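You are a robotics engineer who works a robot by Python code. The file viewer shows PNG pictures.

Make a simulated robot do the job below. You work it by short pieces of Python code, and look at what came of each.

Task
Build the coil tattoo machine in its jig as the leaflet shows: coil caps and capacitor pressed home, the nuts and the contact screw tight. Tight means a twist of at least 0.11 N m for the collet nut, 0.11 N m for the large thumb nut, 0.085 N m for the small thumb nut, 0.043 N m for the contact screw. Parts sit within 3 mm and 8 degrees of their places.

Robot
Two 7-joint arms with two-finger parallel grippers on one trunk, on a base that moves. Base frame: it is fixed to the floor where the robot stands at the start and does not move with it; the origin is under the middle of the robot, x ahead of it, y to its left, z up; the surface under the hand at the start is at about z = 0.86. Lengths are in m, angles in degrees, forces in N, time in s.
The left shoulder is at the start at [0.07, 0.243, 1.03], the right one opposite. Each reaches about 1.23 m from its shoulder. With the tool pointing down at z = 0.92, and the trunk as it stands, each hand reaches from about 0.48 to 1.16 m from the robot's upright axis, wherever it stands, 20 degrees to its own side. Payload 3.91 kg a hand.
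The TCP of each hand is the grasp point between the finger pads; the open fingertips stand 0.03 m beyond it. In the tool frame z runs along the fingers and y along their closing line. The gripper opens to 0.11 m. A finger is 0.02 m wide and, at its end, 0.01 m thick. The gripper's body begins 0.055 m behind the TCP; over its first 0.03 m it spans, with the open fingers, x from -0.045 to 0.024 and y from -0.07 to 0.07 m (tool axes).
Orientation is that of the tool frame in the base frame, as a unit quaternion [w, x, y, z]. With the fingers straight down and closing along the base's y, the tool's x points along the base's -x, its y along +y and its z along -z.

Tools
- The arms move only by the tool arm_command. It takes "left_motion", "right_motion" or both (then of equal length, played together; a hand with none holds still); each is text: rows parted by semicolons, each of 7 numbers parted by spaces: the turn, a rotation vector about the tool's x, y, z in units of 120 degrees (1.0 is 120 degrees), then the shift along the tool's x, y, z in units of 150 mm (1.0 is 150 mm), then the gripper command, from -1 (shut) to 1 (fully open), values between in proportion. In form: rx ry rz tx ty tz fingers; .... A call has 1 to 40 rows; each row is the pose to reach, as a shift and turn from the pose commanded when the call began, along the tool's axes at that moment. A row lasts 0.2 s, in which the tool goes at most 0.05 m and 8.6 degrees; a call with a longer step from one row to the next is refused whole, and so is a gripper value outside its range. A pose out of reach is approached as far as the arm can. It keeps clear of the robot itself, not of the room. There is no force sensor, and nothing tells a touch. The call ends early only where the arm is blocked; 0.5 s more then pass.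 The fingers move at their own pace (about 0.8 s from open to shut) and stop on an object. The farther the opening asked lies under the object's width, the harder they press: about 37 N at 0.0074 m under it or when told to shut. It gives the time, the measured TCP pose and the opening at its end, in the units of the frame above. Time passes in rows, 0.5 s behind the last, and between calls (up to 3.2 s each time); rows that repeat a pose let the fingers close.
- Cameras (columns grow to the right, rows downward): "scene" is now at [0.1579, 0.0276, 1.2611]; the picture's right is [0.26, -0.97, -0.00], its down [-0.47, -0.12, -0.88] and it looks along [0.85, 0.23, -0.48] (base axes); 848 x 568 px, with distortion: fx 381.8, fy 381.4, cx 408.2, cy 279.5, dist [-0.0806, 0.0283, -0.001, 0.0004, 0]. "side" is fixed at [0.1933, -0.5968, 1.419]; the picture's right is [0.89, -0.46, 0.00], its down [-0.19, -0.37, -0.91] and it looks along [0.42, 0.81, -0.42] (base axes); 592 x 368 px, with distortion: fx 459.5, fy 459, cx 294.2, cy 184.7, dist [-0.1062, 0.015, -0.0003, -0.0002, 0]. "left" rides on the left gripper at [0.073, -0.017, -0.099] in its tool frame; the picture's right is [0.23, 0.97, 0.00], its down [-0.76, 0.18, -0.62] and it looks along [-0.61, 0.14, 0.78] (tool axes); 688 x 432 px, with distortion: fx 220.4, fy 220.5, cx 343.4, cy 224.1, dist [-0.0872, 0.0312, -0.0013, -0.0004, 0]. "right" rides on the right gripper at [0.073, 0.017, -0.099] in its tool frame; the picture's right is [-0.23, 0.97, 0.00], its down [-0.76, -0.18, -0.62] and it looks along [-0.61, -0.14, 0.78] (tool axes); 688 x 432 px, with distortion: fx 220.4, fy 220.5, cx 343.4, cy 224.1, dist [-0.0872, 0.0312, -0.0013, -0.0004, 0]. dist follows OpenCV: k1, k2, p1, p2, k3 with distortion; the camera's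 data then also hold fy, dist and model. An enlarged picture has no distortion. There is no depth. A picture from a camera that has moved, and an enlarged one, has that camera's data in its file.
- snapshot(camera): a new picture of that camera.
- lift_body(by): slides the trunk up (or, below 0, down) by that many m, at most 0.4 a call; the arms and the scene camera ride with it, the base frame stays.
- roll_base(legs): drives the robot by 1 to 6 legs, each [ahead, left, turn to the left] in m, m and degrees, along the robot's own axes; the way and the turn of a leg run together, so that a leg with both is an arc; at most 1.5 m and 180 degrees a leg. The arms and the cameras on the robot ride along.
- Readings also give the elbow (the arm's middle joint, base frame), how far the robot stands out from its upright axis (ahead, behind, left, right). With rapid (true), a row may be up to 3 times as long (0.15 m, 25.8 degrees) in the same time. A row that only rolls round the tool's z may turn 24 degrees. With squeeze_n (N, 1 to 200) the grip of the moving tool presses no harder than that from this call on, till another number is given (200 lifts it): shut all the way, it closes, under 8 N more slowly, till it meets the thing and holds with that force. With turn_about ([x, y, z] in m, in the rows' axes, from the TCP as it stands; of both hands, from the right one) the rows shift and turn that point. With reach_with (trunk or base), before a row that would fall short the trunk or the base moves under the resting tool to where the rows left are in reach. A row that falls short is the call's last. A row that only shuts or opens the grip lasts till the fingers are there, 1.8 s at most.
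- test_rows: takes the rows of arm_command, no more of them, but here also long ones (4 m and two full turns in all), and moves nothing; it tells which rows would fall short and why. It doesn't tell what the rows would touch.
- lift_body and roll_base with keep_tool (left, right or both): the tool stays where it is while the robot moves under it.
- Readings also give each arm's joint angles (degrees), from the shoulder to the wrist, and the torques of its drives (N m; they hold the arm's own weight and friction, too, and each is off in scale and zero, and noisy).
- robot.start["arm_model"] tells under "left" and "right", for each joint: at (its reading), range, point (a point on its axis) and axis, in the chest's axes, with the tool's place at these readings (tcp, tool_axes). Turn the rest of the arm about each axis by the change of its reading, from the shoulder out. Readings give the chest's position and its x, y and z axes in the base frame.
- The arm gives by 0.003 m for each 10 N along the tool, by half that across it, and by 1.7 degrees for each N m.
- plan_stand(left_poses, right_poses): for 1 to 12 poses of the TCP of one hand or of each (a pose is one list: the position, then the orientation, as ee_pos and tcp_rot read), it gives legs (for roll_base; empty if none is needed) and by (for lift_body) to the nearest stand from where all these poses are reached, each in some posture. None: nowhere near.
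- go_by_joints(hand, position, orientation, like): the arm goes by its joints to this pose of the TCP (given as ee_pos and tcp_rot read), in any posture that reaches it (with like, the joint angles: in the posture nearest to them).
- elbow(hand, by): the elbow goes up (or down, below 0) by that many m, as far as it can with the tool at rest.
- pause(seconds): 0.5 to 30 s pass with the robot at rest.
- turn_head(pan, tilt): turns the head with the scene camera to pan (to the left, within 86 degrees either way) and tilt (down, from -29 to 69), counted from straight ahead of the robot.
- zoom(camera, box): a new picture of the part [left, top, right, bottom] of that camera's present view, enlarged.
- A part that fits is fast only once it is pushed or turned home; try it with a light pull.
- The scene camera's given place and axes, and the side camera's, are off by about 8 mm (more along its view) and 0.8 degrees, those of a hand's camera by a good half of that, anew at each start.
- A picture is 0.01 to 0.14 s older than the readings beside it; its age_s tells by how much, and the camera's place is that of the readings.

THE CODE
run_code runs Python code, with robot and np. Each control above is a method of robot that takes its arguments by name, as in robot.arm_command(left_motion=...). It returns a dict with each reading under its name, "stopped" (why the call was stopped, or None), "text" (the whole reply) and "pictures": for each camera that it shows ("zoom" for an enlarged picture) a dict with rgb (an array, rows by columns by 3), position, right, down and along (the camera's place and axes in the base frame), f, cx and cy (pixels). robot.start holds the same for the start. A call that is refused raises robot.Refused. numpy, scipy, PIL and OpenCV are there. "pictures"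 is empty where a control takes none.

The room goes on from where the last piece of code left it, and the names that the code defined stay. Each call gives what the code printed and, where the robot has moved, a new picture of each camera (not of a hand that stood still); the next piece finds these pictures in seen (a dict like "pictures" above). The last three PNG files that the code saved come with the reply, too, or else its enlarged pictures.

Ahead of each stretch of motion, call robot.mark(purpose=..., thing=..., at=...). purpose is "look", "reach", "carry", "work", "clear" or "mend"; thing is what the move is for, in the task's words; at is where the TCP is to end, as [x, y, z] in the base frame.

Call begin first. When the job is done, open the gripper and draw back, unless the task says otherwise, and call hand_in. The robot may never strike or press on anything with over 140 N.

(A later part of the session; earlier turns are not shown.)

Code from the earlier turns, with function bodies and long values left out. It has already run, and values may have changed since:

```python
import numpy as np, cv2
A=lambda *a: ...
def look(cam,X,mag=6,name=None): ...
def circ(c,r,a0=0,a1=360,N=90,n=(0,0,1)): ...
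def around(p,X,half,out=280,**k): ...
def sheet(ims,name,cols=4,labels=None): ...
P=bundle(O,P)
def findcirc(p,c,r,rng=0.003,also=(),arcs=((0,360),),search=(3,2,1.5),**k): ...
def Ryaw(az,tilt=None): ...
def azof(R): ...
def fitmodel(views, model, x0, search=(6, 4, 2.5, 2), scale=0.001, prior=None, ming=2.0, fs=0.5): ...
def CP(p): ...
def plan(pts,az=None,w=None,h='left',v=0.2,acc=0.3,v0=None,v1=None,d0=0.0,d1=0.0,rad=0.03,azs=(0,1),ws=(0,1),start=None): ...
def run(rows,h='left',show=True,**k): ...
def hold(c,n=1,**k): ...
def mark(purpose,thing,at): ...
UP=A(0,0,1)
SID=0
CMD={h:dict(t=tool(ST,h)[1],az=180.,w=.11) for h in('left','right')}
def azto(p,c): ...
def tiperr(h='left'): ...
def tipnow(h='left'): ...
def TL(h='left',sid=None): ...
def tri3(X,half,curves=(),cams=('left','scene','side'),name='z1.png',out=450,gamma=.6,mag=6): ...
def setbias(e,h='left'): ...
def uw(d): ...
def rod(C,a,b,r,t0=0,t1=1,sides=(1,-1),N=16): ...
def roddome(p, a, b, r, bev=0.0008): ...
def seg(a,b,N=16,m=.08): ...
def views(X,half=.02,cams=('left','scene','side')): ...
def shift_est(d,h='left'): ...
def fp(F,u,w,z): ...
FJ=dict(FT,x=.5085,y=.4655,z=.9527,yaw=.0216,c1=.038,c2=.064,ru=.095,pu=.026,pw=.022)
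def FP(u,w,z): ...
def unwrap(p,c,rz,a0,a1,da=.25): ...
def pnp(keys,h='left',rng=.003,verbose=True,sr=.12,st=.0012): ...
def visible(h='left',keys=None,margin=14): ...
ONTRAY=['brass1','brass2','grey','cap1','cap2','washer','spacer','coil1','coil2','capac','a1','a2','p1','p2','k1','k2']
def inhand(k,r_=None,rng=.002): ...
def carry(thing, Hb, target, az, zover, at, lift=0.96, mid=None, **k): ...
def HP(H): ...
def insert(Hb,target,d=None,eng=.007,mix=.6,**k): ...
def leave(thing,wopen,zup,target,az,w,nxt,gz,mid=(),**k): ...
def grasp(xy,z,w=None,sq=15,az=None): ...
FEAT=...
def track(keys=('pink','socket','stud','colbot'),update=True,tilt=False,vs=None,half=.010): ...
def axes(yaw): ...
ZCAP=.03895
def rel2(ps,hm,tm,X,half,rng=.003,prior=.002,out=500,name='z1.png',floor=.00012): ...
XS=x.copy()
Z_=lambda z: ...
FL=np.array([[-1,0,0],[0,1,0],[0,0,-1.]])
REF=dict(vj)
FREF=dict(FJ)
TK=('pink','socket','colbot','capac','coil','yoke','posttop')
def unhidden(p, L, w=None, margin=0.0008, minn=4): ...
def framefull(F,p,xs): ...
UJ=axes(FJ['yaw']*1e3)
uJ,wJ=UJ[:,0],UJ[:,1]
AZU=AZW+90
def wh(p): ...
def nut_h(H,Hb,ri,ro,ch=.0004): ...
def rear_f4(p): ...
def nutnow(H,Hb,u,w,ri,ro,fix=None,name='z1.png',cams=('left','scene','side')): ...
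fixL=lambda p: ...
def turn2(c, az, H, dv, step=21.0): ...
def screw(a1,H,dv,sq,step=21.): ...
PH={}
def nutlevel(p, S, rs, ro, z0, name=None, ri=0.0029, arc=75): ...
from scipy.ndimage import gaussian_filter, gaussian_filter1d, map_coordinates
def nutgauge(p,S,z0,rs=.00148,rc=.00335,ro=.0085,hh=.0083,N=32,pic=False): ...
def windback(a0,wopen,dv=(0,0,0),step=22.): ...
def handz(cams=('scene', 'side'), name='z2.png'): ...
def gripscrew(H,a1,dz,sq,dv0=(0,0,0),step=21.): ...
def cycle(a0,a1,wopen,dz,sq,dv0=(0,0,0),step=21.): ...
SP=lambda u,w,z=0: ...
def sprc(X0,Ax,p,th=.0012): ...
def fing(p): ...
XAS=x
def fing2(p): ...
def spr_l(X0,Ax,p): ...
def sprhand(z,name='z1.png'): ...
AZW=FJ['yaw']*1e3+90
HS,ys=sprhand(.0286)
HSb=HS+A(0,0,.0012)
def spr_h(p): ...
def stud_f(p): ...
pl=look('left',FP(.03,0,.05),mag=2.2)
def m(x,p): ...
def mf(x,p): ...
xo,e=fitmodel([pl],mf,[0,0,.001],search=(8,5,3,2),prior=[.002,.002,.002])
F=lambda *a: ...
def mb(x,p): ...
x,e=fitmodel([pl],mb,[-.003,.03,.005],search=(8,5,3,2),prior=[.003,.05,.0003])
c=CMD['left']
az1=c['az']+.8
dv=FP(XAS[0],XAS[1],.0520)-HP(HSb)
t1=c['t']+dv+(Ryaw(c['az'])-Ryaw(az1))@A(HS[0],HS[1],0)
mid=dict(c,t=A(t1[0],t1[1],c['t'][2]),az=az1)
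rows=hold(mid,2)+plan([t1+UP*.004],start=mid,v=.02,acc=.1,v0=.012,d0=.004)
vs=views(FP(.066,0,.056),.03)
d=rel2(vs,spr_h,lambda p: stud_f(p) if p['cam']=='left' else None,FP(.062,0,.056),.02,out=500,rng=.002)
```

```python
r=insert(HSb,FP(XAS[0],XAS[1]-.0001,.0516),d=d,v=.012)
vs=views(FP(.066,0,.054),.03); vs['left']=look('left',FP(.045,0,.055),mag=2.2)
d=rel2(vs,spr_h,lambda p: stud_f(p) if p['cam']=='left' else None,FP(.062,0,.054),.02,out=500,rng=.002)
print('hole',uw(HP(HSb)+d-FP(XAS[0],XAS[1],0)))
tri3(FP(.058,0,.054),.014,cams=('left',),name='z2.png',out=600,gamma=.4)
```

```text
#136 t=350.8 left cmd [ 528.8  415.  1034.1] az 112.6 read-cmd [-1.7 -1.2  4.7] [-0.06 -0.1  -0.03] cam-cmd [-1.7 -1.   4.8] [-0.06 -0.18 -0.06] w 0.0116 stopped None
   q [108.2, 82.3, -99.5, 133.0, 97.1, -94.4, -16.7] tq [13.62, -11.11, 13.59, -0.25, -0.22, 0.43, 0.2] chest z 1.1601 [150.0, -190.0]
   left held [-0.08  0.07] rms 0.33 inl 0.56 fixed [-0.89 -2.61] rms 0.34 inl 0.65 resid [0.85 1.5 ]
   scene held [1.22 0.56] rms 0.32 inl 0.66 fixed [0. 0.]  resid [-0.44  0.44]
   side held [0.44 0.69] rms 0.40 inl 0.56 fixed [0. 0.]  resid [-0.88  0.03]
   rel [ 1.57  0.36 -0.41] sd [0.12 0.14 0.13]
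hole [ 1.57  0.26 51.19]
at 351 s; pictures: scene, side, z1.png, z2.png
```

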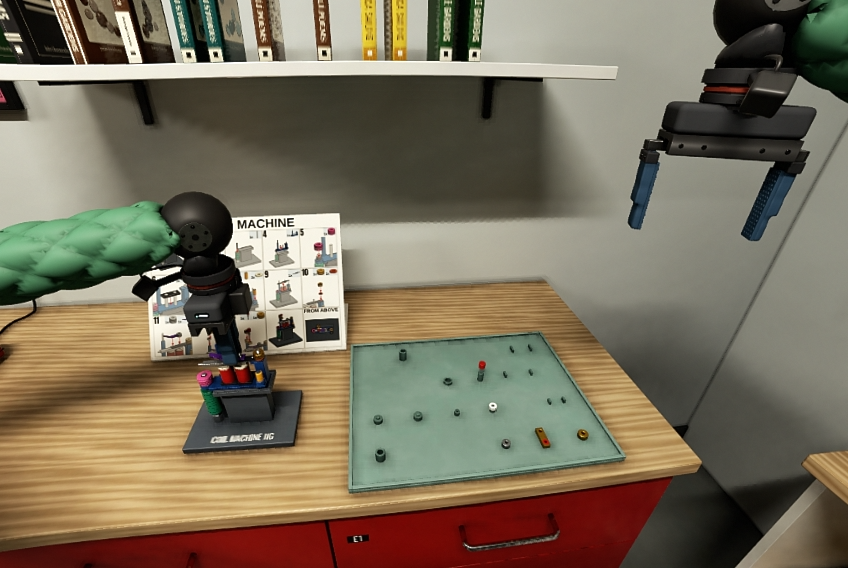

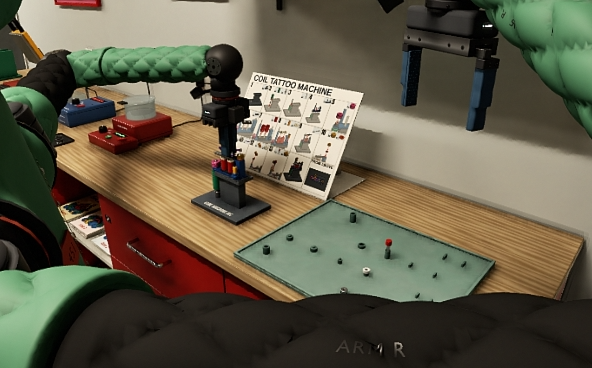

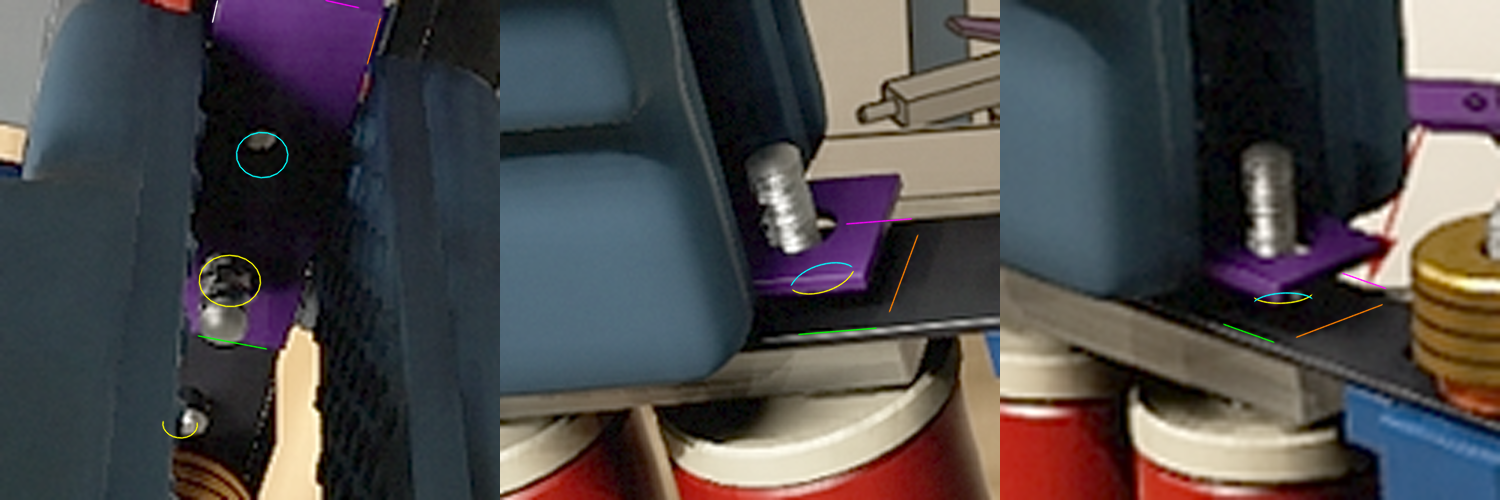

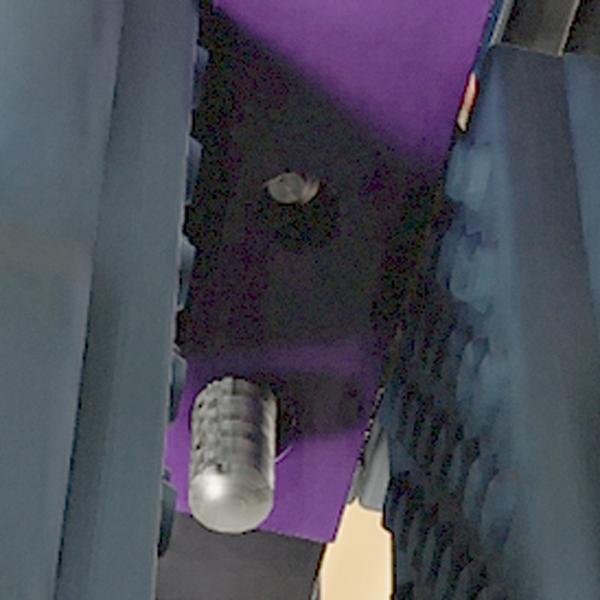

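```python
shift_est(FP(XAS[0]+.0005,XAS[1]+.0004,.0548)-HP(HSb))
track(TK,update=False,tilt=True)
def spr_h2(p):
    L=spr_h(p); return L if p['cam']=='left' else L[2:]
def stud_f2(p):
    S=FP(XAS[0],XAS[1],0); az=azto(p,S)
    if p['cam']=='left': return rod(CP(p),S+UP*.0575,S+UP*.062,.00195,N=10)+[circ(S+UP*.0625,.00195,az+110,az+250,12)]
    return rod(CP(p),S+UP*.058,S+UP*.062,.00195,N=10)+roddome(p,None,S+UP*.0637,.002)
vs=views(FP(.066,0,.056),.02)
d=rel2(vs,spr_h2,stud_f2,FP(.064,0,.056),.014,out=500,rng=.0012)
print('hole',uw(HP(HSb)+d-FP(XAS[0],XAS[1],0)),uw(tiperr()))
```

```text
frame moved (u,w,z) [-0.17 -0.1   0.  ] turn (yaw,pitch,roll) [ 0.14 -0.01  0.02] n 9 rms 0.03
   left held [0.03 0.19] rms 0.53 inl 0.49 fixed [-0.05  0.39] rms 0.33 inl 0.84 resid [0.07 0.  ]
   scene held [-0.52 -0.09] rms 0.52 inl 0.48 fixed [ 0.01 -0.36] rms 0.33 inl 0.70 resid [-0.    0.51]
   side held [-0.15  0.04] rms 0.48 inl 0.52 fixed [-0.05  1.  ] rms 0.33 inl 0.69 resid [ 0.29 -0.51]
   rel [-0.45 -0.1   0.39] sd [0.12 0.13 0.15]
hole [ 0.06  0.3  55.19] [ 0.15 -1.91  4.22]
at 351 s; pictures: z1.png
```

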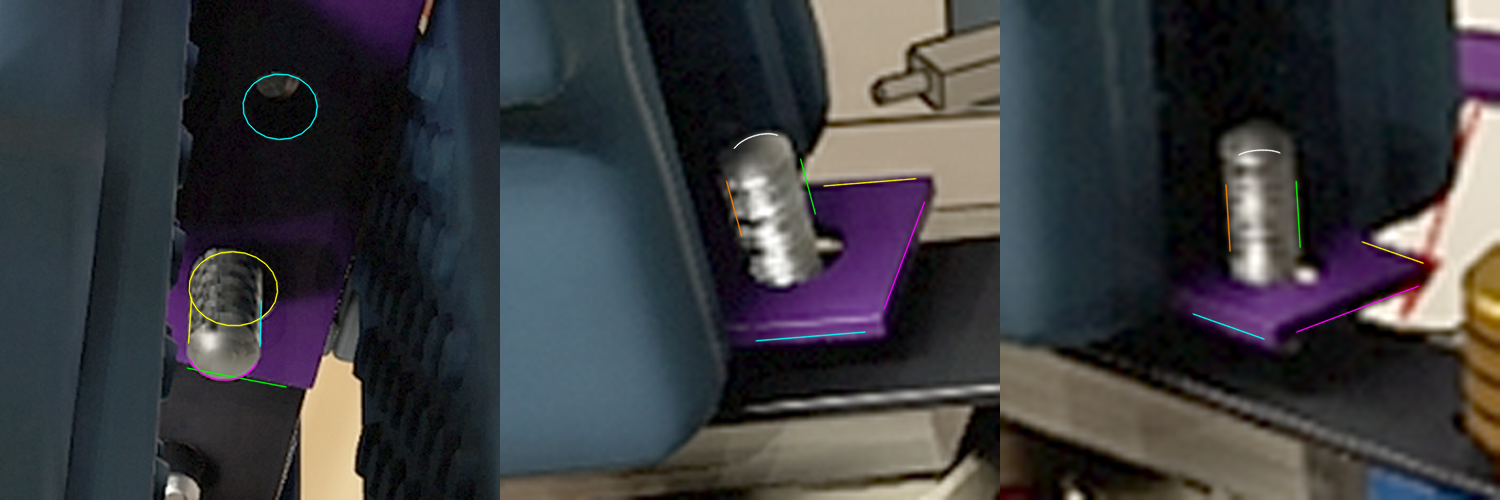

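```python
c=CMD['left']; mark('mend','front spring',c['t'])
t1=c['t']-uJ*.0009-wJ*.0005
rows=hold(dict(c,t=(c['t']+t1)/2+UP*.0025),1)+hold(dict(c,t=t1+UP*.003),2); rows+=plan([t1+UP*.0002],start=rows[-1],v=.008,acc=.1); rows+=hold(rows[-1],1)
r=run(rows)
tri3(FP(.062,0,.055),.014,name='z1.png',out=520,gamma=.45)
```

```text
#137 t=352.3 left cmd [ 528.   415.7 1034.3] az 112.6 read-cmd [-0.8 -1.   1.4] [ 0.    0.   -0.03] cam-cmd [-2.  -1.1  1.7] [-0.13  0.   -0.11] w 0.0116 stopped None
   q [107.9, 82.5, -99.5, 133.0, 96.9, -94.3, -16.8] tq [14.64, -9.31, 14.26, 0.78, 0.01, -0.05, 0.24] chest z 1.16 [150.0, -190.0]
at 352 s; pictures: scene, side, z1.png
```

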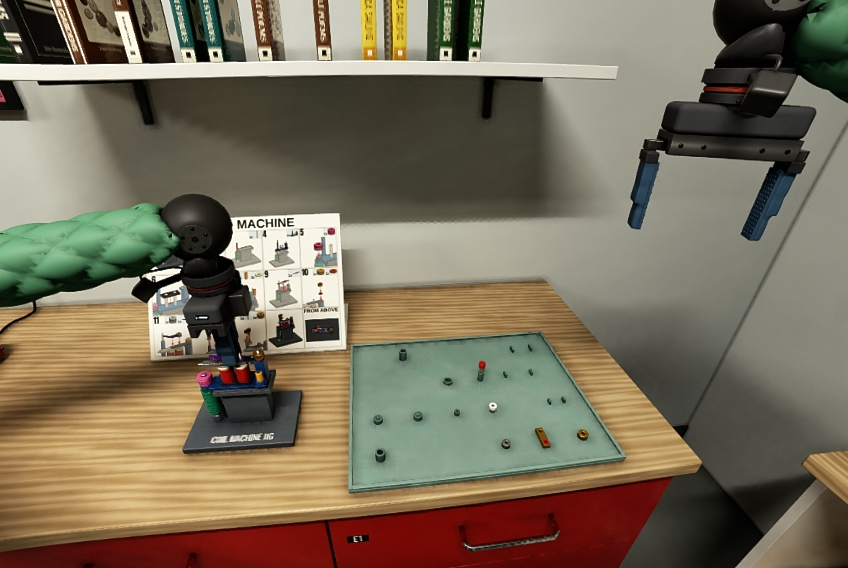

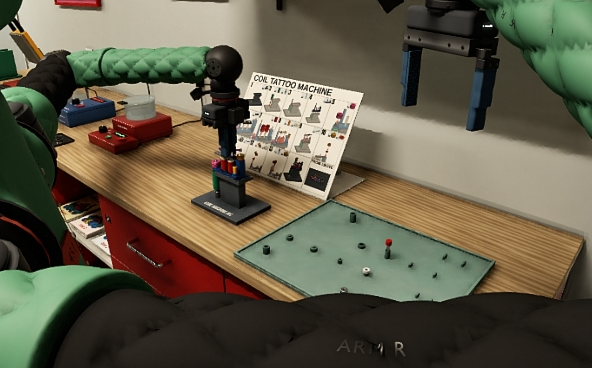

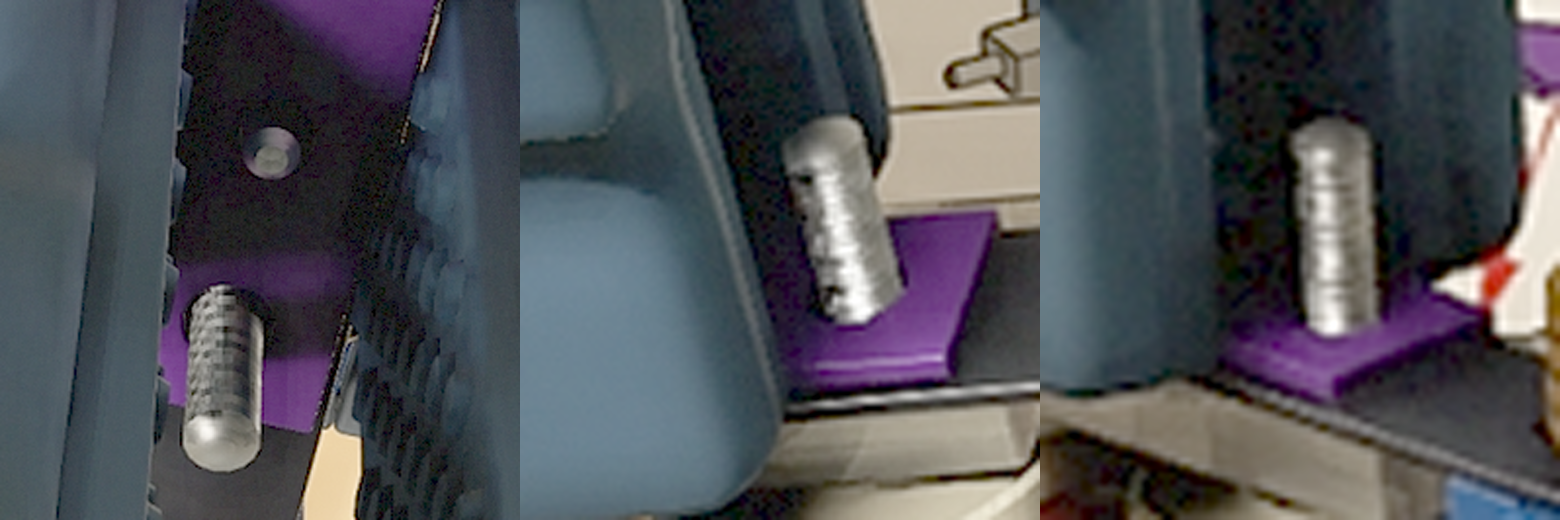

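```python
setbias(A(-.0013,-.001,.0012))
r=leave('front spring',.020,FJ['z']+.080,P['grey']+UP*.002,190.,.026,'small thumb nut',P['grey'][2]-.0045,mid=[FP(.13,-.002,.080)])
print(visible()); pnp([k for k in visible()])
print('tip-nut',(tipnow()-P['grey'])*1e3)
tri3(P['grey']-UP*.003,.016,curves=[circ(P['grey'],.0024),circ(P['grey'],.0068),circ(A(*P['grey'][:2],.8676),.007)])
track(TK)
tri3(FP(.055,0,.05),.05,cams=('scene','side'),out=750,name='z3.png')
```

```text
19 [55,1,1010] [56,1,1025] [73,1,1032] [103,0,1032] [142,-6,1030] [180,-14,1026] [218,-24,1021] [254,-34,1016] [290,-43,1011] [326,-53,1007] [363,-63,1002] [401,-73,997] [438,-83,989] [472,-92,972] [483,-95,937] [483,-95,909] [483,-95,893] [483,-95,882] [483,-95,876]
#139 t=357.9 left cmd [593.  -18.6 905.7] az 190.0 read-cmd [-1.2 -0.5  3.3] [-0.02  0.23 -0.02] cam-cmd [-1.7 -2.2  2.4] [ 0.04  0.07 -0.02] w 0.0257 stopped None
   q [101.5, 27.6, -108.3, 121.2, 91.9, -73.7, 101.7] tq [37.93, -0.67, 16.53, 0.87, -0.02, -0.13, 0.22] chest z 1.1539 [270.0, -70.0]
clear (np.float64(0.18242987408824843), np.float64(0.17941786991047284))
['brass2', 'grey', 'k1', 'k2']
  pnp ['brass2', 'grey', 'k1', 'k2'] moved [-0.64 -0.97  0.64] sd [0.19 0.11 0.27] res 1.2
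   #139 est left tip [591.06 -19.9  878.48] tcp err [-1.89 -1.27  2.74] deg [ 0.01  0.18 -0.05] tip err [-1.98 -1.27  2.74]
tip-nut [-0.6804 -0.966   2.6372]
frame moved (u,w,z) [ 0.07 -0.2   0.07] turn (yaw,pitch,roll) [0.33] n 12 rms 0.04
  from ref [ 0.22 -0.13  0.  ] 0.04
at 358 s; pictures: scene, left, side, z1.png, z3.png
```

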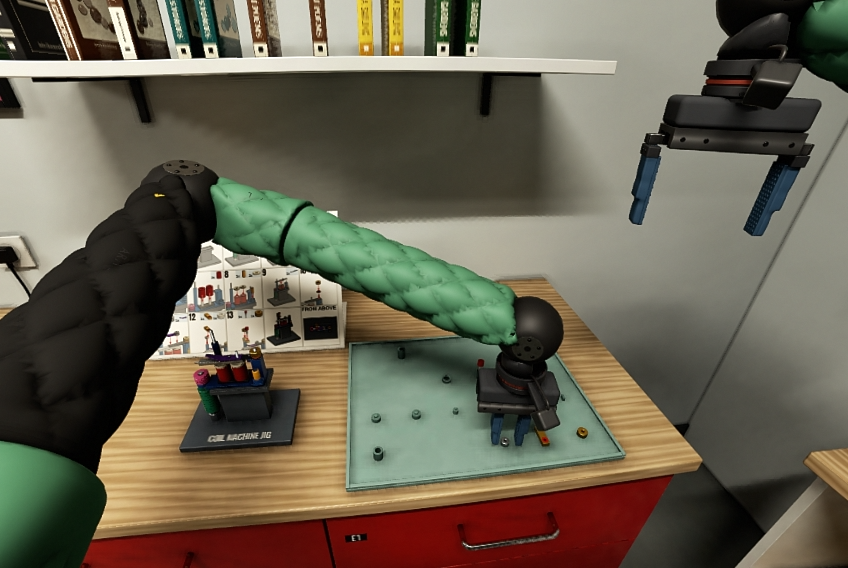

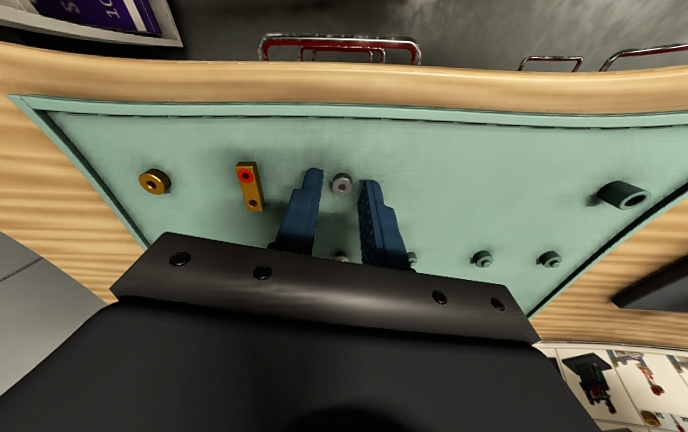

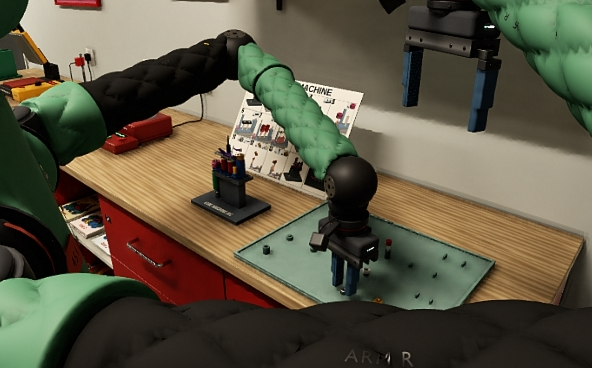

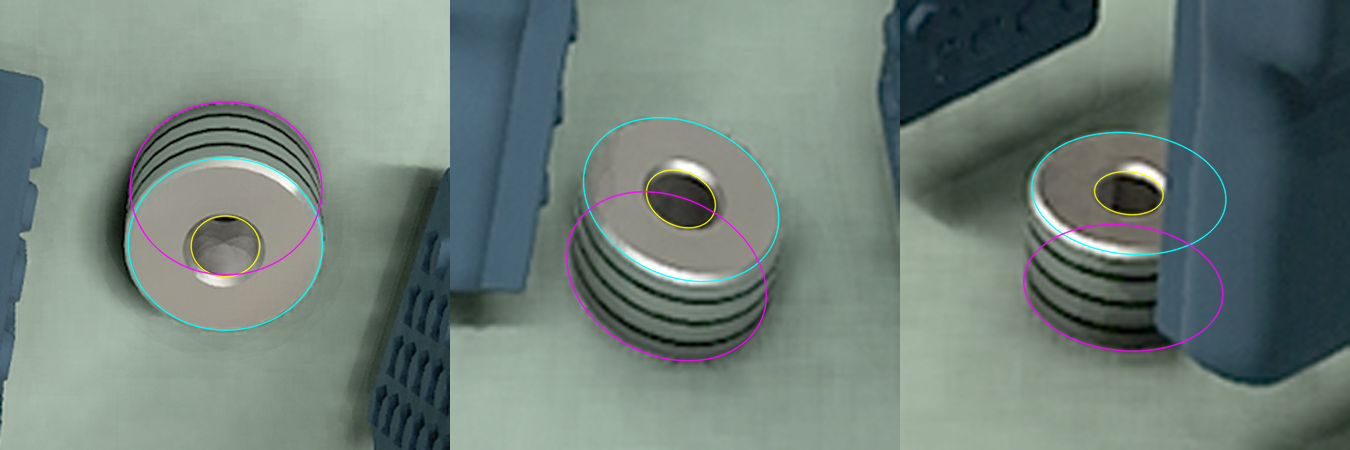

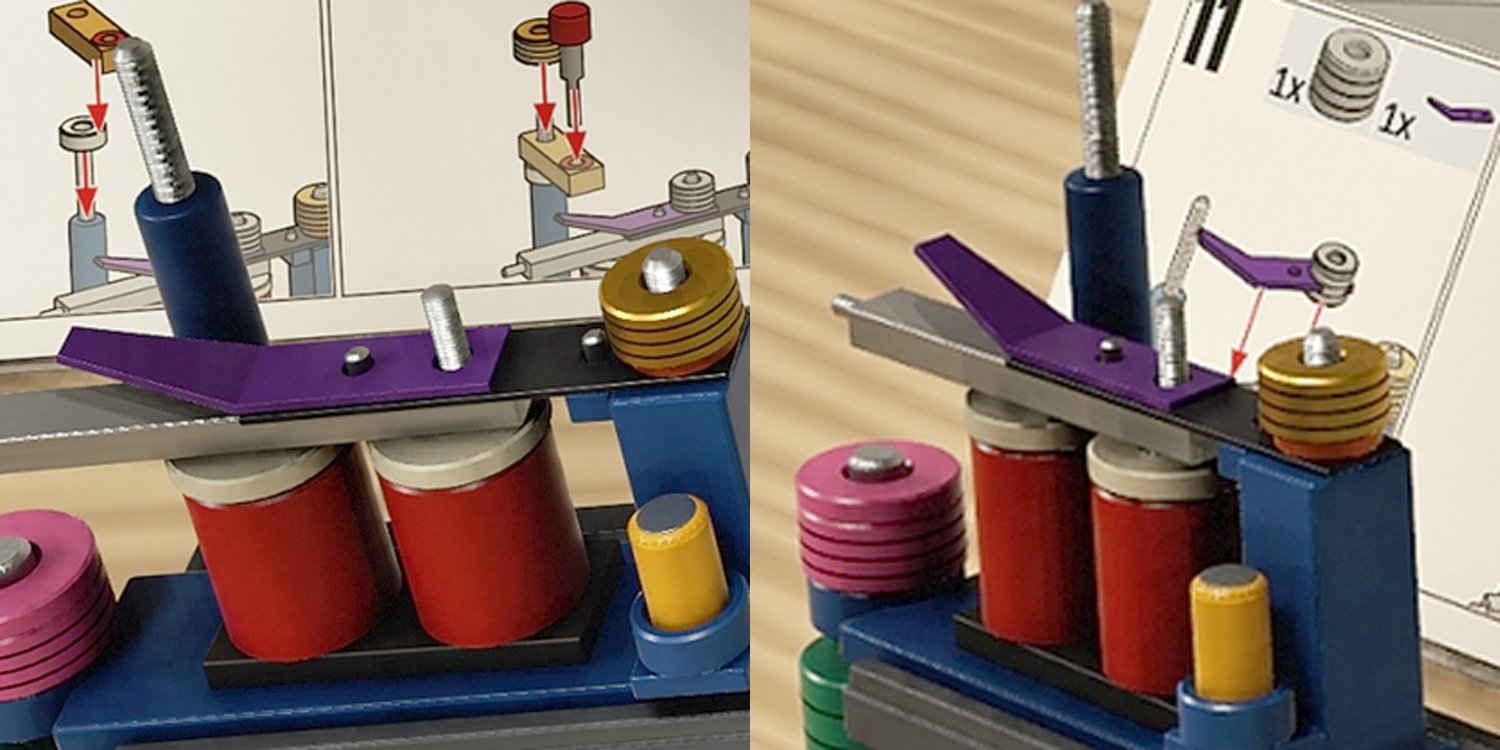

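```python
def anchor(extra=None,name='z3.png',post=True):
    global REF,FREF,UJ,uJ,wJ,AZW,AZU
    vj={k:look(k,FP(.05,0,.045),mag=5) for k in ('scene','side')}
    def ff(F,p):
        out=[]; Q=lambda *a: fp(F,*a)
        for u in(.038,.064):
            B=Q(u,0,ZCAP); az=azto(p,B); out+=[circ(B+UP*.0003,.011,az-50,az+(50 if p['cam']=='scene' else 10),20)]
        if post: out+=rod(CP(p),Q(.026,.022,.058),Q(.026,.022,.064),.0055,N=10)+rod(CP(p),Q(.026,.022,.072 if post==2 else .068),Q(.026,.022,.086),.00245,N=14)
        T=Q(XS[0],XS[1],.0379); out+=[circ(T,.00379,N=24)]+rod(CP(p),T-UP*.011,T-UP*.003,.005,N=8)
        return out
    m=lambda x,p: ff(dict(FJ,x=x[0],y=x[1],z=x[2],yaw=x[3]),p)
    x,e=fitmodel(list(vj.values()),m,[FJ['x'],FJ['y'],FJ['z'],FJ['yaw']],search=(4,3,2,1.5),prior=[.001,.001,.00003,.001]); o=FP(.05,0,0)
    FJ.update(x=x[0],y=x[1],yaw=x[3]); print('anchor moved',uw(FP(.05,0,0)-o),'z',round((x[2]-FJ['z'])*1e3,2),(x*1e3).round(2),e)
    REF=dict(vj); FREF=dict(FJ); UJ=axes(FJ['yaw']*1e3); uJ,wJ=UJ[:,0],UJ[:,1]; AZW=FJ['yaw']*1e3+90; AZU=AZW+90; return vj
vj=anchor()
def m(x,p):
    S=FP(x[0],x[1],0); az=azto(p,S)
    return rod(CP(p),S+UP*.0535,S+UP*.061,.00195,N=12)+roddome(p,None,S+UP*x[2],.002)
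x,e=fitmodel(list(vj.values()),m,[.066,-.0008,.0637],search=(3,2,1.5),prior=[.0005,.0005,.0005]); print('stud',(x*1e3).round(2),e)
FEAT.update(barfront=(.008,-.003,.047),tip=(.021,-.002,.059))
r=grasp(P['grey'][:2],P['grey'][2]-.0047,sq=15)
HG=inhand('grey'); HGb=HG+A(0,0,.0082); ONTRAY.remove('grey')
r=carry('small thumb nut',HGb,FP(XAS[0],XAS[1],.0675),283.,.079,FP(.066,0,.053))
p=look('left',HP(HG)); c,rf,e,E=findcirc(p,HP(HG),.0024,.002); HG=(c-TL()[1])@TL()[0]; HGb=HG+A(0,0,.0082); print(HG,rf,e)
tri3(FP(.066,0,.066),.02,curves=[circ(HP(HG),.0024),circ(HP(HGb),.007)],out=520)
```

```text
anchor moved [-0.14  0.18  0.  ] z 0.0 [507.72 465.61 953.67  21.18] [(0.15, 1.0), (0.18, 1.0)]
stud [66.26 -1.16 64.56] [(0.22, 1.0), (0.16, 1.0)]
#140 t=359.9 left cmd [593.7 -17.7 898.4] az 190.0 read-cmd [-1.  -1.1  1.7] [ 0.23  0.02 -0.02] cam-cmd [-1.  -1.1  0.7] [ 0.4  -0.08 -0.07] w 0.0128 stopped None
   q [101.0, 27.5, -108.8, 121.0, 90.9, -73.6, 101.9] tq [38.21, -0.07, 16.52, 1.01, -0.16, -0.04, 0.19] chest z 1.1539 [270.0, -70.0]
in hand grey [-0.18  0.06 25.3 ] 2.52 0.4
21 [482,-94,874] [482,-94,885] [482,-94,906] [477,-92,937] [450,-84,961] [422,-75,973] [396,-67,980] [372,-60,986] [349,-52,992] [326,-45,998] [303,-38,1004] [279,-31,1010] [253,-23,1017] [225,-14,1024] [189,-6,1031] [150,0,1035] [116,1,1035] [93,1,1035] [81,1,1033] [70,1,1028] [67,1,1023]
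#141 t=365.2 left cmd [ 532.2  403.8 1053.2] az 283.0 read-cmd [-1.2  1.1  2.6] [ 0.14  0.18 -0.25] cam-cmd [-0.1  0.7  1.9] [ 0.22  0.16 -0.37] w 0.0128 stopped None
   q [120.4, 80.3, -110.7, 132.5, 99.6, -93.5, 154.3] tq [16.75, -16.32, 15.27, -0.93, -0.01, -0.08, 0.15] chest z 1.1599 [320.0, -10.0]
[-0.0003  0.0001  0.0253] 0.0023996625395133254 0.15127579982641176
at 365 s; pictures: scene, left, side, z1.png
```

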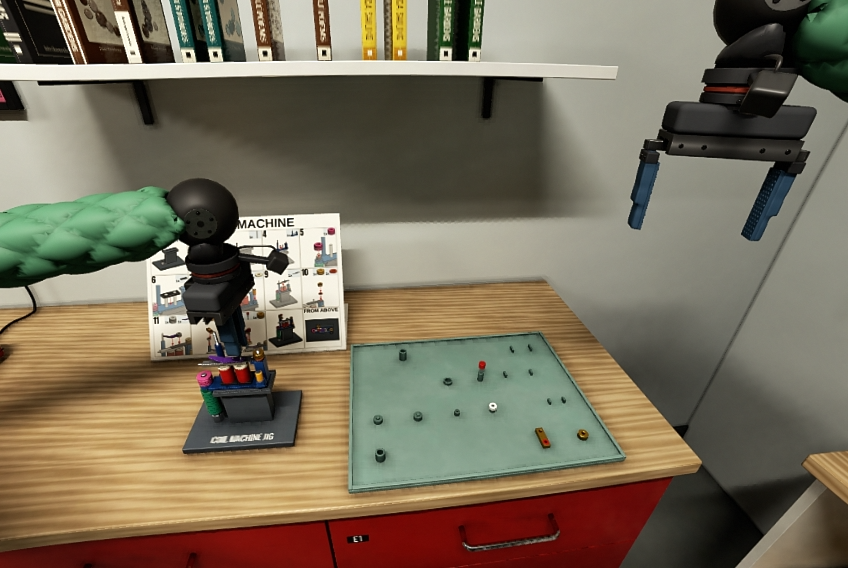

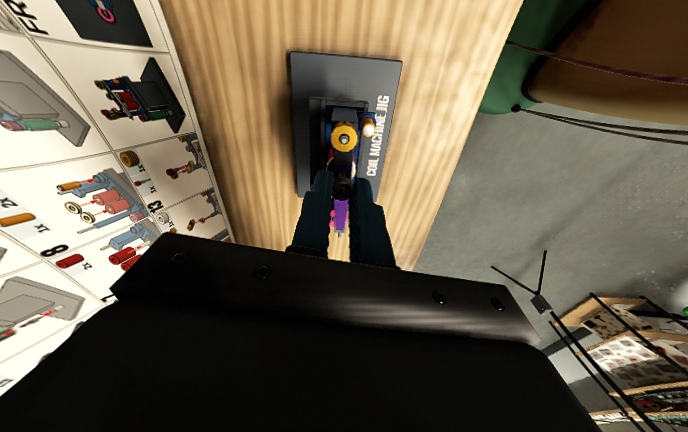

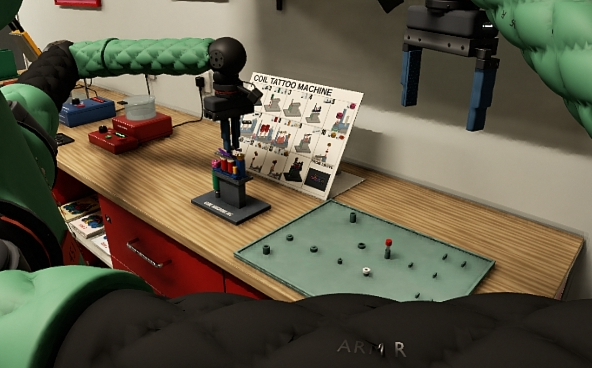

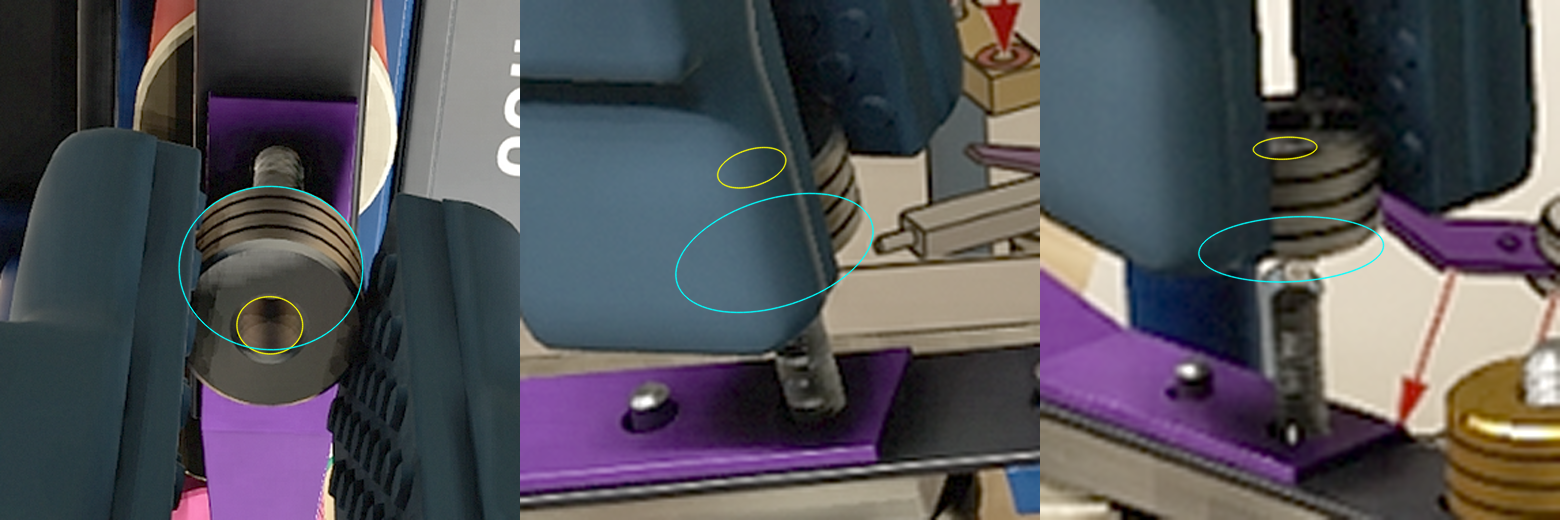

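```python
print(robot.start['arm_model']['left'] if False else [ (j.get('range')) for j in robot.start['arm_model']['left']['joints']] if 'joints' in robot.start['arm_model']['left'] else robot.start['arm_model']['left'])
XAS=A(.0662,-.001); shift_est(UP*.002-uJ*.0004+wJ*.0003)
def stud_g(p):
    S=FP(XAS[0],XAS[1],0); az=azto(p,S)
    if p['cam']=='left': return unhidden(p,[circ(FP(.095,0,.067),.00148,N=20),circ(FP(.095,0,.0634),.00335,az-115,az+115,30),circ(FP(XS[0],XS[1],.0379),.00379,N=24)])
    return None
def stud_g2(p):
    S=FP(XAS[0],XAS[1],0); az=azto(p,S)
    if p['cam']=='left': return unhidden(p,rod(CP(p),S+UP*.053,S+UP*.0555,.00195,N=8)+[circ(S+UP*.0524,.00195,az-70,az+70,12)])
    return None
vs=views(FP(.066,0,.062),.03); vs['left']=look('left',FP(.08,-.004,.06),mag=3.5)
for f_ in(stud_g2,stud_g):
    d=rel2(vs,nut_h(HG,HGb,.0024,.007),f_,FP(.075,-.003,.062),.026,out=520,rng=.002)
    print('nut bottom',uw(HP(HGb)+d-FP(XAS[0],XAS[1],0)))
```

```text
{'at': [108.11, 64.34, -77.49, 103.91, 105.46, -115.37, 43.97], 'range': [[-66.0, 170.0], [-23.0, 147.0], [-147.0, 147.0], [2.0, 144.0], [-164.0, 164.0], [-115.0, 115.0], [-172.0, 172.0]], 'point': [[0.0611, 0.1544, 0.0015], [0.0611, 0.241, 0.0016], [0.1277, 0.3872, 0.0242], [0.3114, 0.7127, 0.095], [0.4359, 0.6411, 0.1743], [0.6544, 0.428, 0.3229], [0.6553, 0.4281, 0.2679]], 'axis': [[0.0, -1.0, -0.0014], [-0.3191, -0.0014, 0.9477], [-0.4104, -0.9012, -0.1395], [0.4965, -0.0926, -0.8631], [-0.6437, 0.6277, -0.4377], [-0.6936, -0.7203, -0.0129], [-0.0163, -0.0022, 0.9999]], 'slides': [False, False, False, False, False, False, False], 'tcp': [0.6575, 0.4284, 0.1329], 'tool_axes': [[-0.9999, -0.0008, -0.0163], [-0.0008, 1.0, 0.0022], [0.0163, 0.0022, -0.9999]]}
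   left held [-0.01  0.07] rms 0.28 inl 0.76 fixed [-0.27  0.52] rms 0.30 inl 0.73 resid [-0.19 -0.07]
   scene held [0.01 0.4 ] rms 0.33 inl 0.62 fixed [0. 0.]  resid [ 0.05 -0.66]
   side held [-0.98  1.2 ] rms 0.36 inl 0.64 fixed [0. 0.]  resid [-0.62  0.17]
   rel [-0.13 -0.45 -1.  ] sd [0.13 0.13 0.16]
nut bottom [-0.73  0.06 68.5 ]
   left held [-0.01  0.07] rms 0.28 inl 0.76 fixed [-0.2  -0.32] rms 0.33 inl 0.69 resid [-0.1   0.42]
   scene held [0.01 0.4 ] rms 0.33 inl 0.62 fixed [0. 0.]  resid [ 0.36 -0.46]
   side held [-0.98  1.2 ] rms 0.36 inl 0.64 fixed [0. 0.]  resid [-0.49  0.42]
   rel [-0.46 -0.32 -0.85] sd [0.13 0.13 0.16]
nut bottom [-1.06  0.19 68.65]
at 365 s; pictures: z1.png
```

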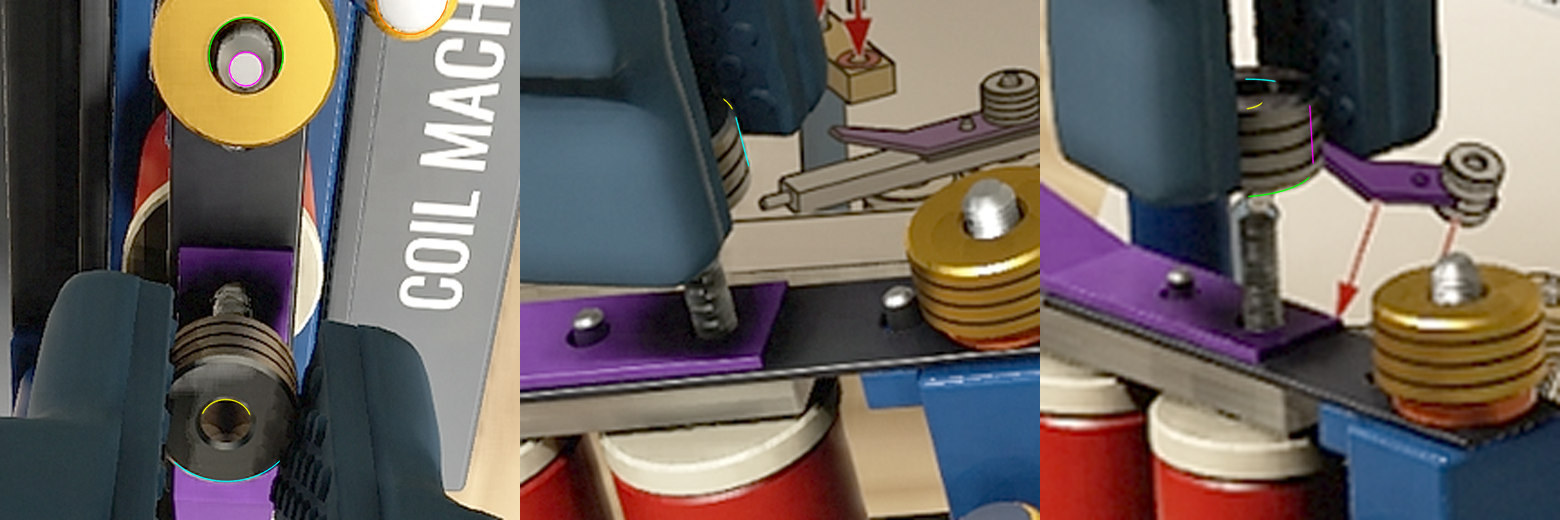

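```python
r=insert(HGb,FP(XAS[0],XAS[1],.0540),d=UJ@A(-.0001,-.0002,-.0009),eng=.008,v=.02)
SG=FP(XAS[0],XAS[1],.0643)
track(TK,update=False,tilt=True)
tri3(FP(.066,0,.058),.016,out=520,gamma=.5)
PH[SID]=look('left',SG)
gg=lambda z0,**k: nutgauge(PH[SID],SG,z0,rs=.0011,rc=.00285,ro=.007,hh=.0082,**k)
sheet([gg(.001,pic=True)],'z2.png')
```

```text
#142 t=367.2 left cmd [ 532.   403.2 1038.7] az 283.0 read-cmd [-1.6 -0.1  2.2] [0.07 0.09 0.24] cam-cmd [-2.3 -0.5  2.1] [0.11 0.16 0.2 ] w 0.0125 stopped None
   q [119.1, 80.5, -111.0, 132.9, 98.3, -92.4, 155.0] tq [15.55, -14.98, 14.21, -0.67, -0.02, -0.06, 0.18] chest z 1.16 [320.0, -10.0]
frame moved (u,w,z) [ 0.01 -0.76 -0.13] turn (yaw,pitch,roll) [ 0.63  0.16 -0.12] n 7 rms 0.06
  #142 top below tip 1.41 (miss 0.09, r 1.03 2.89 e 0.07) hand az 283.0 facet world 0.4 in hand 9.9 amp 0.023 H [-0.47  0.08 24.61]
at 367 s; pictures: scene, left, side, z1.png, z2.png
```

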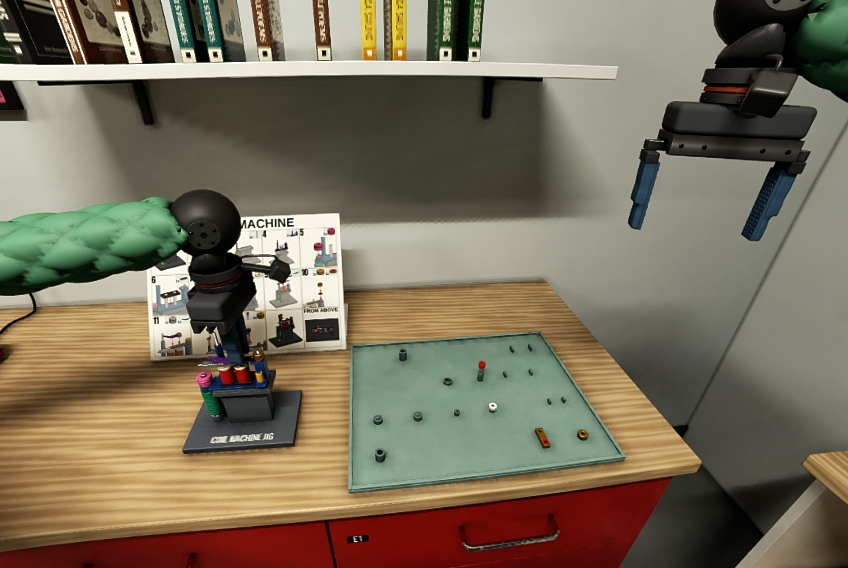

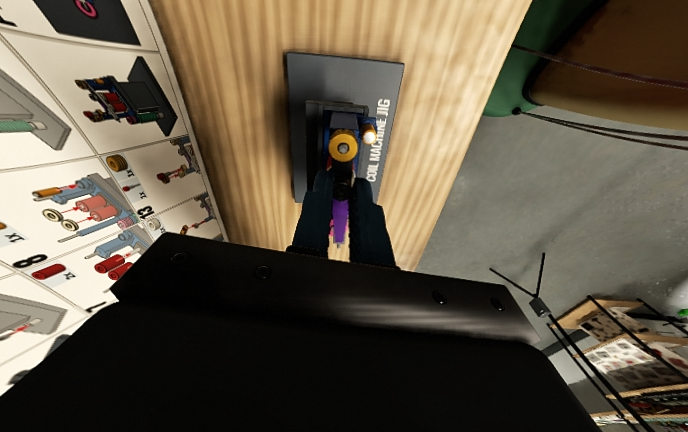

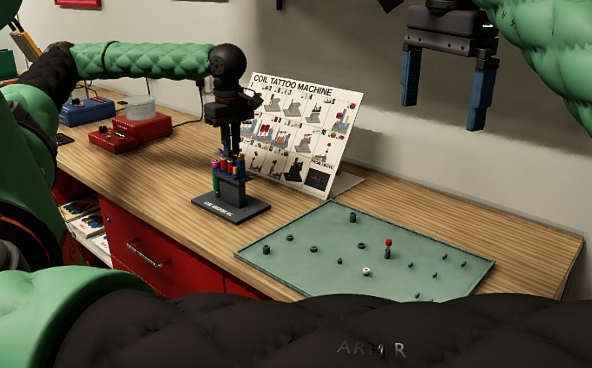

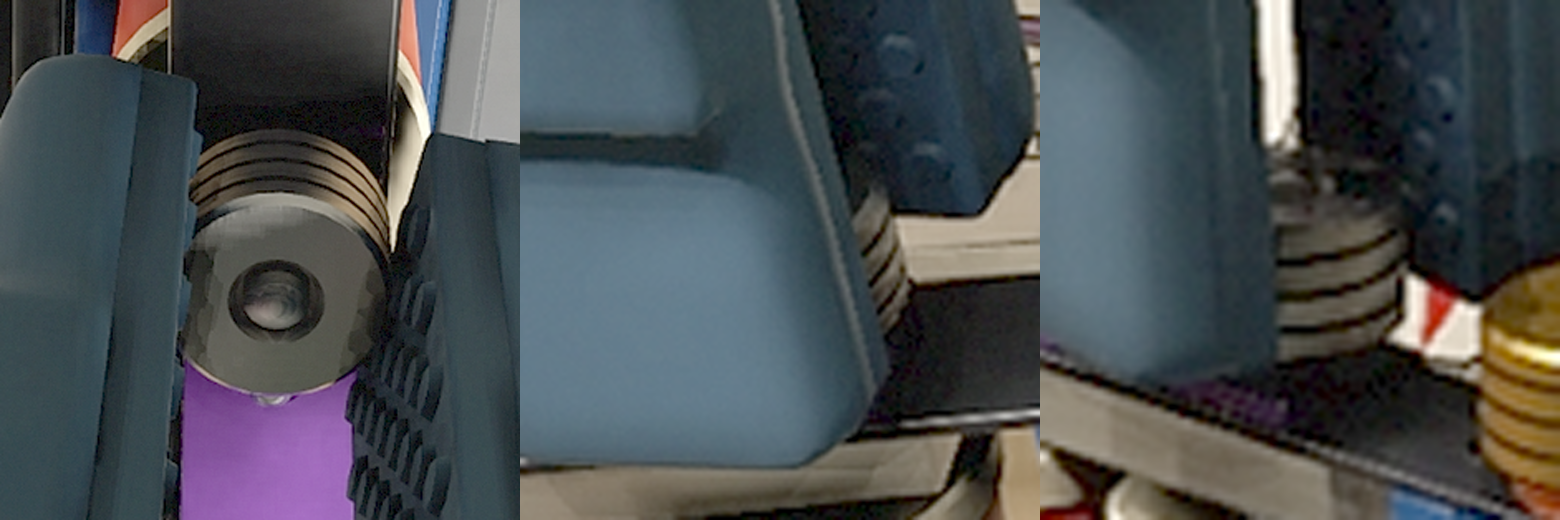

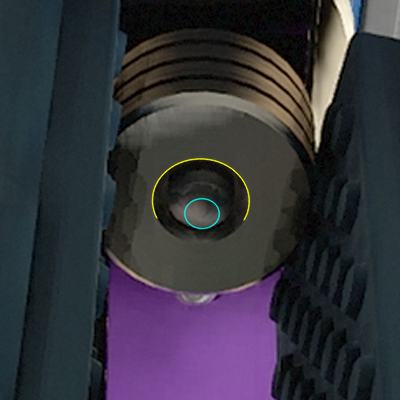

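```python
mark('work','small thumb nut',CMD['left']['t']-UP*.002)
r=screw(-38.,(-.0003,0),wJ*.0008-UP*.0006,15)
track(TK,update=False,tilt=True)
PH[SID]=look('left',SG)
def greygauge(p,z0,pic=False,N=32,ro=.007,hh=.0082,rc=.00288):
    R_,t_=TL('left',p['sid']); az=azto(p,SG); z=SG[2]-z0
    m=lambda x,p:[circ(A(x[0],x[1],z),x[2],az-110,az+110,40),circ(A(x[0],x[1],z-.0003),x[3],az+125,az+235,40)]
    x,e=fitmodel([p],m,[*(t_+R_@A(-.0004,0,.025))[:2],rc,ro-.0002],search=(14,8,4,2,1.5),prior=[.002,.002,.00002,.0001]); c=A(x[0],x[1],z)
    md=lambda x,p:[circ(A(x[0],x[1],SG[2]-.0015),.002,az+95,az+265,30)]
    y,e2=fitmodel([p],md,[x[0],x[1]],search=(4,3,2,1.5),prior=[.001,.001]); c1=A(y[0],y[1],SG[2]-.0015)
    cam=CP(p); v=c-cam; s=((c1-cam)[:2]@v[:2])/(v[:2]@v[:2]); X=cam+v*s
    zs=np.arange(.0009,hh-.0009,.00004); a,V=unwrap(p,c,[(ro,-k) for k in zs],az-42,az+42,.35); V=np.log(V+15)
    Sm=gaussian_filter1d(V,3.,axis=1,mode='nearest'); Lo=gaussian_filter1d(V,14.,axis=1,mode='nearest'); G=np.gradient(Lo,axis=0)
    sh=-((Sm-Lo)*G).sum(0)/(G*G).sum(0)*.04; win=np.hanning(len(a)); Fq=lambda n:(sh*win*np.exp(-1j*n*np.radians(a))).sum()/win.sum()*2; F_=Fq(N)
    ph=(-np.degrees(np.angle(F_))/N)%(360/N); hz=azof(R_); H=(c-t_)@R_
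    print(f"  #{p['sid']} top below tip {(SG[2]-X[2])*1e3:.2f} (miss {np.linalg.norm((X-c1)[:2])*1e3:.2f}, r {x[2]*1e3:.2f} {x[3]*1e3:.2f} e {e[0][0]:.2f} {e2[0][0]:.2f}) hand az {hz%360:.1f} facet world {ph:.1f} in hand {(ph-hz)%(360/N):.1f} amp {abs(F_):.3f} ({abs(Fq(24)):.3f},{abs(Fq(40)):.3f}) H",(H*1e3).round(2))
    return around(p,c,.011,450,gamma=.5,curves=m(x,p)+md(y,p))
sheet([greygauge(PH[142],.0014),greygauge(PH[SID],.002)],'z2.png')
tri3(FP(.06,0,.052),.04,cams=('scene','side'),out=600,gamma=.6)
```

```text
#143 t=371.1 left cmd [ 533.   403.6 1038.1] az -38.0 read-cmd [-1.3 -1.   2.3] [0.15 0.07 0.08] cam-cmd [-0.7 -0.1  1.5] [ 0.15  0.14 -0.07] w 0.0125 stopped None
   q [117.9, 80.4, -109.2, 132.8, 98.6, -93.1, -166.2] tq [16.4, -15.33, 15.55, -0.94, -0.26, 0.4, 0.34] chest z 1.1557 [0.0, -340.0]
frame moved (u,w,z) [ 0.16  0.   -0.1 ] turn (yaw,pitch,roll) [ 0.26 -0.    0.3 ] n 9 rms 0.06
  #142 top below tip 1.12 (miss 0.01, r 2.91 6.66 e 0.11 0.13) hand az 283.0 facet world 0.4 in hand 9.9 amp 0.023 (0.003,0.005) H [-0.47  0.08 24.6 ]
  #143 top below tip 1.78 (miss 0.02, r 2.90 6.69 e 0.10 0.10) hand az 322.0 facet world 6.9 in hand 11.1 amp 0.022 (0.002,0.002) H [-0.61  0.12 24.6 ]
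at 371 s; pictures: scene, left, side, z2.png, z1.png
```

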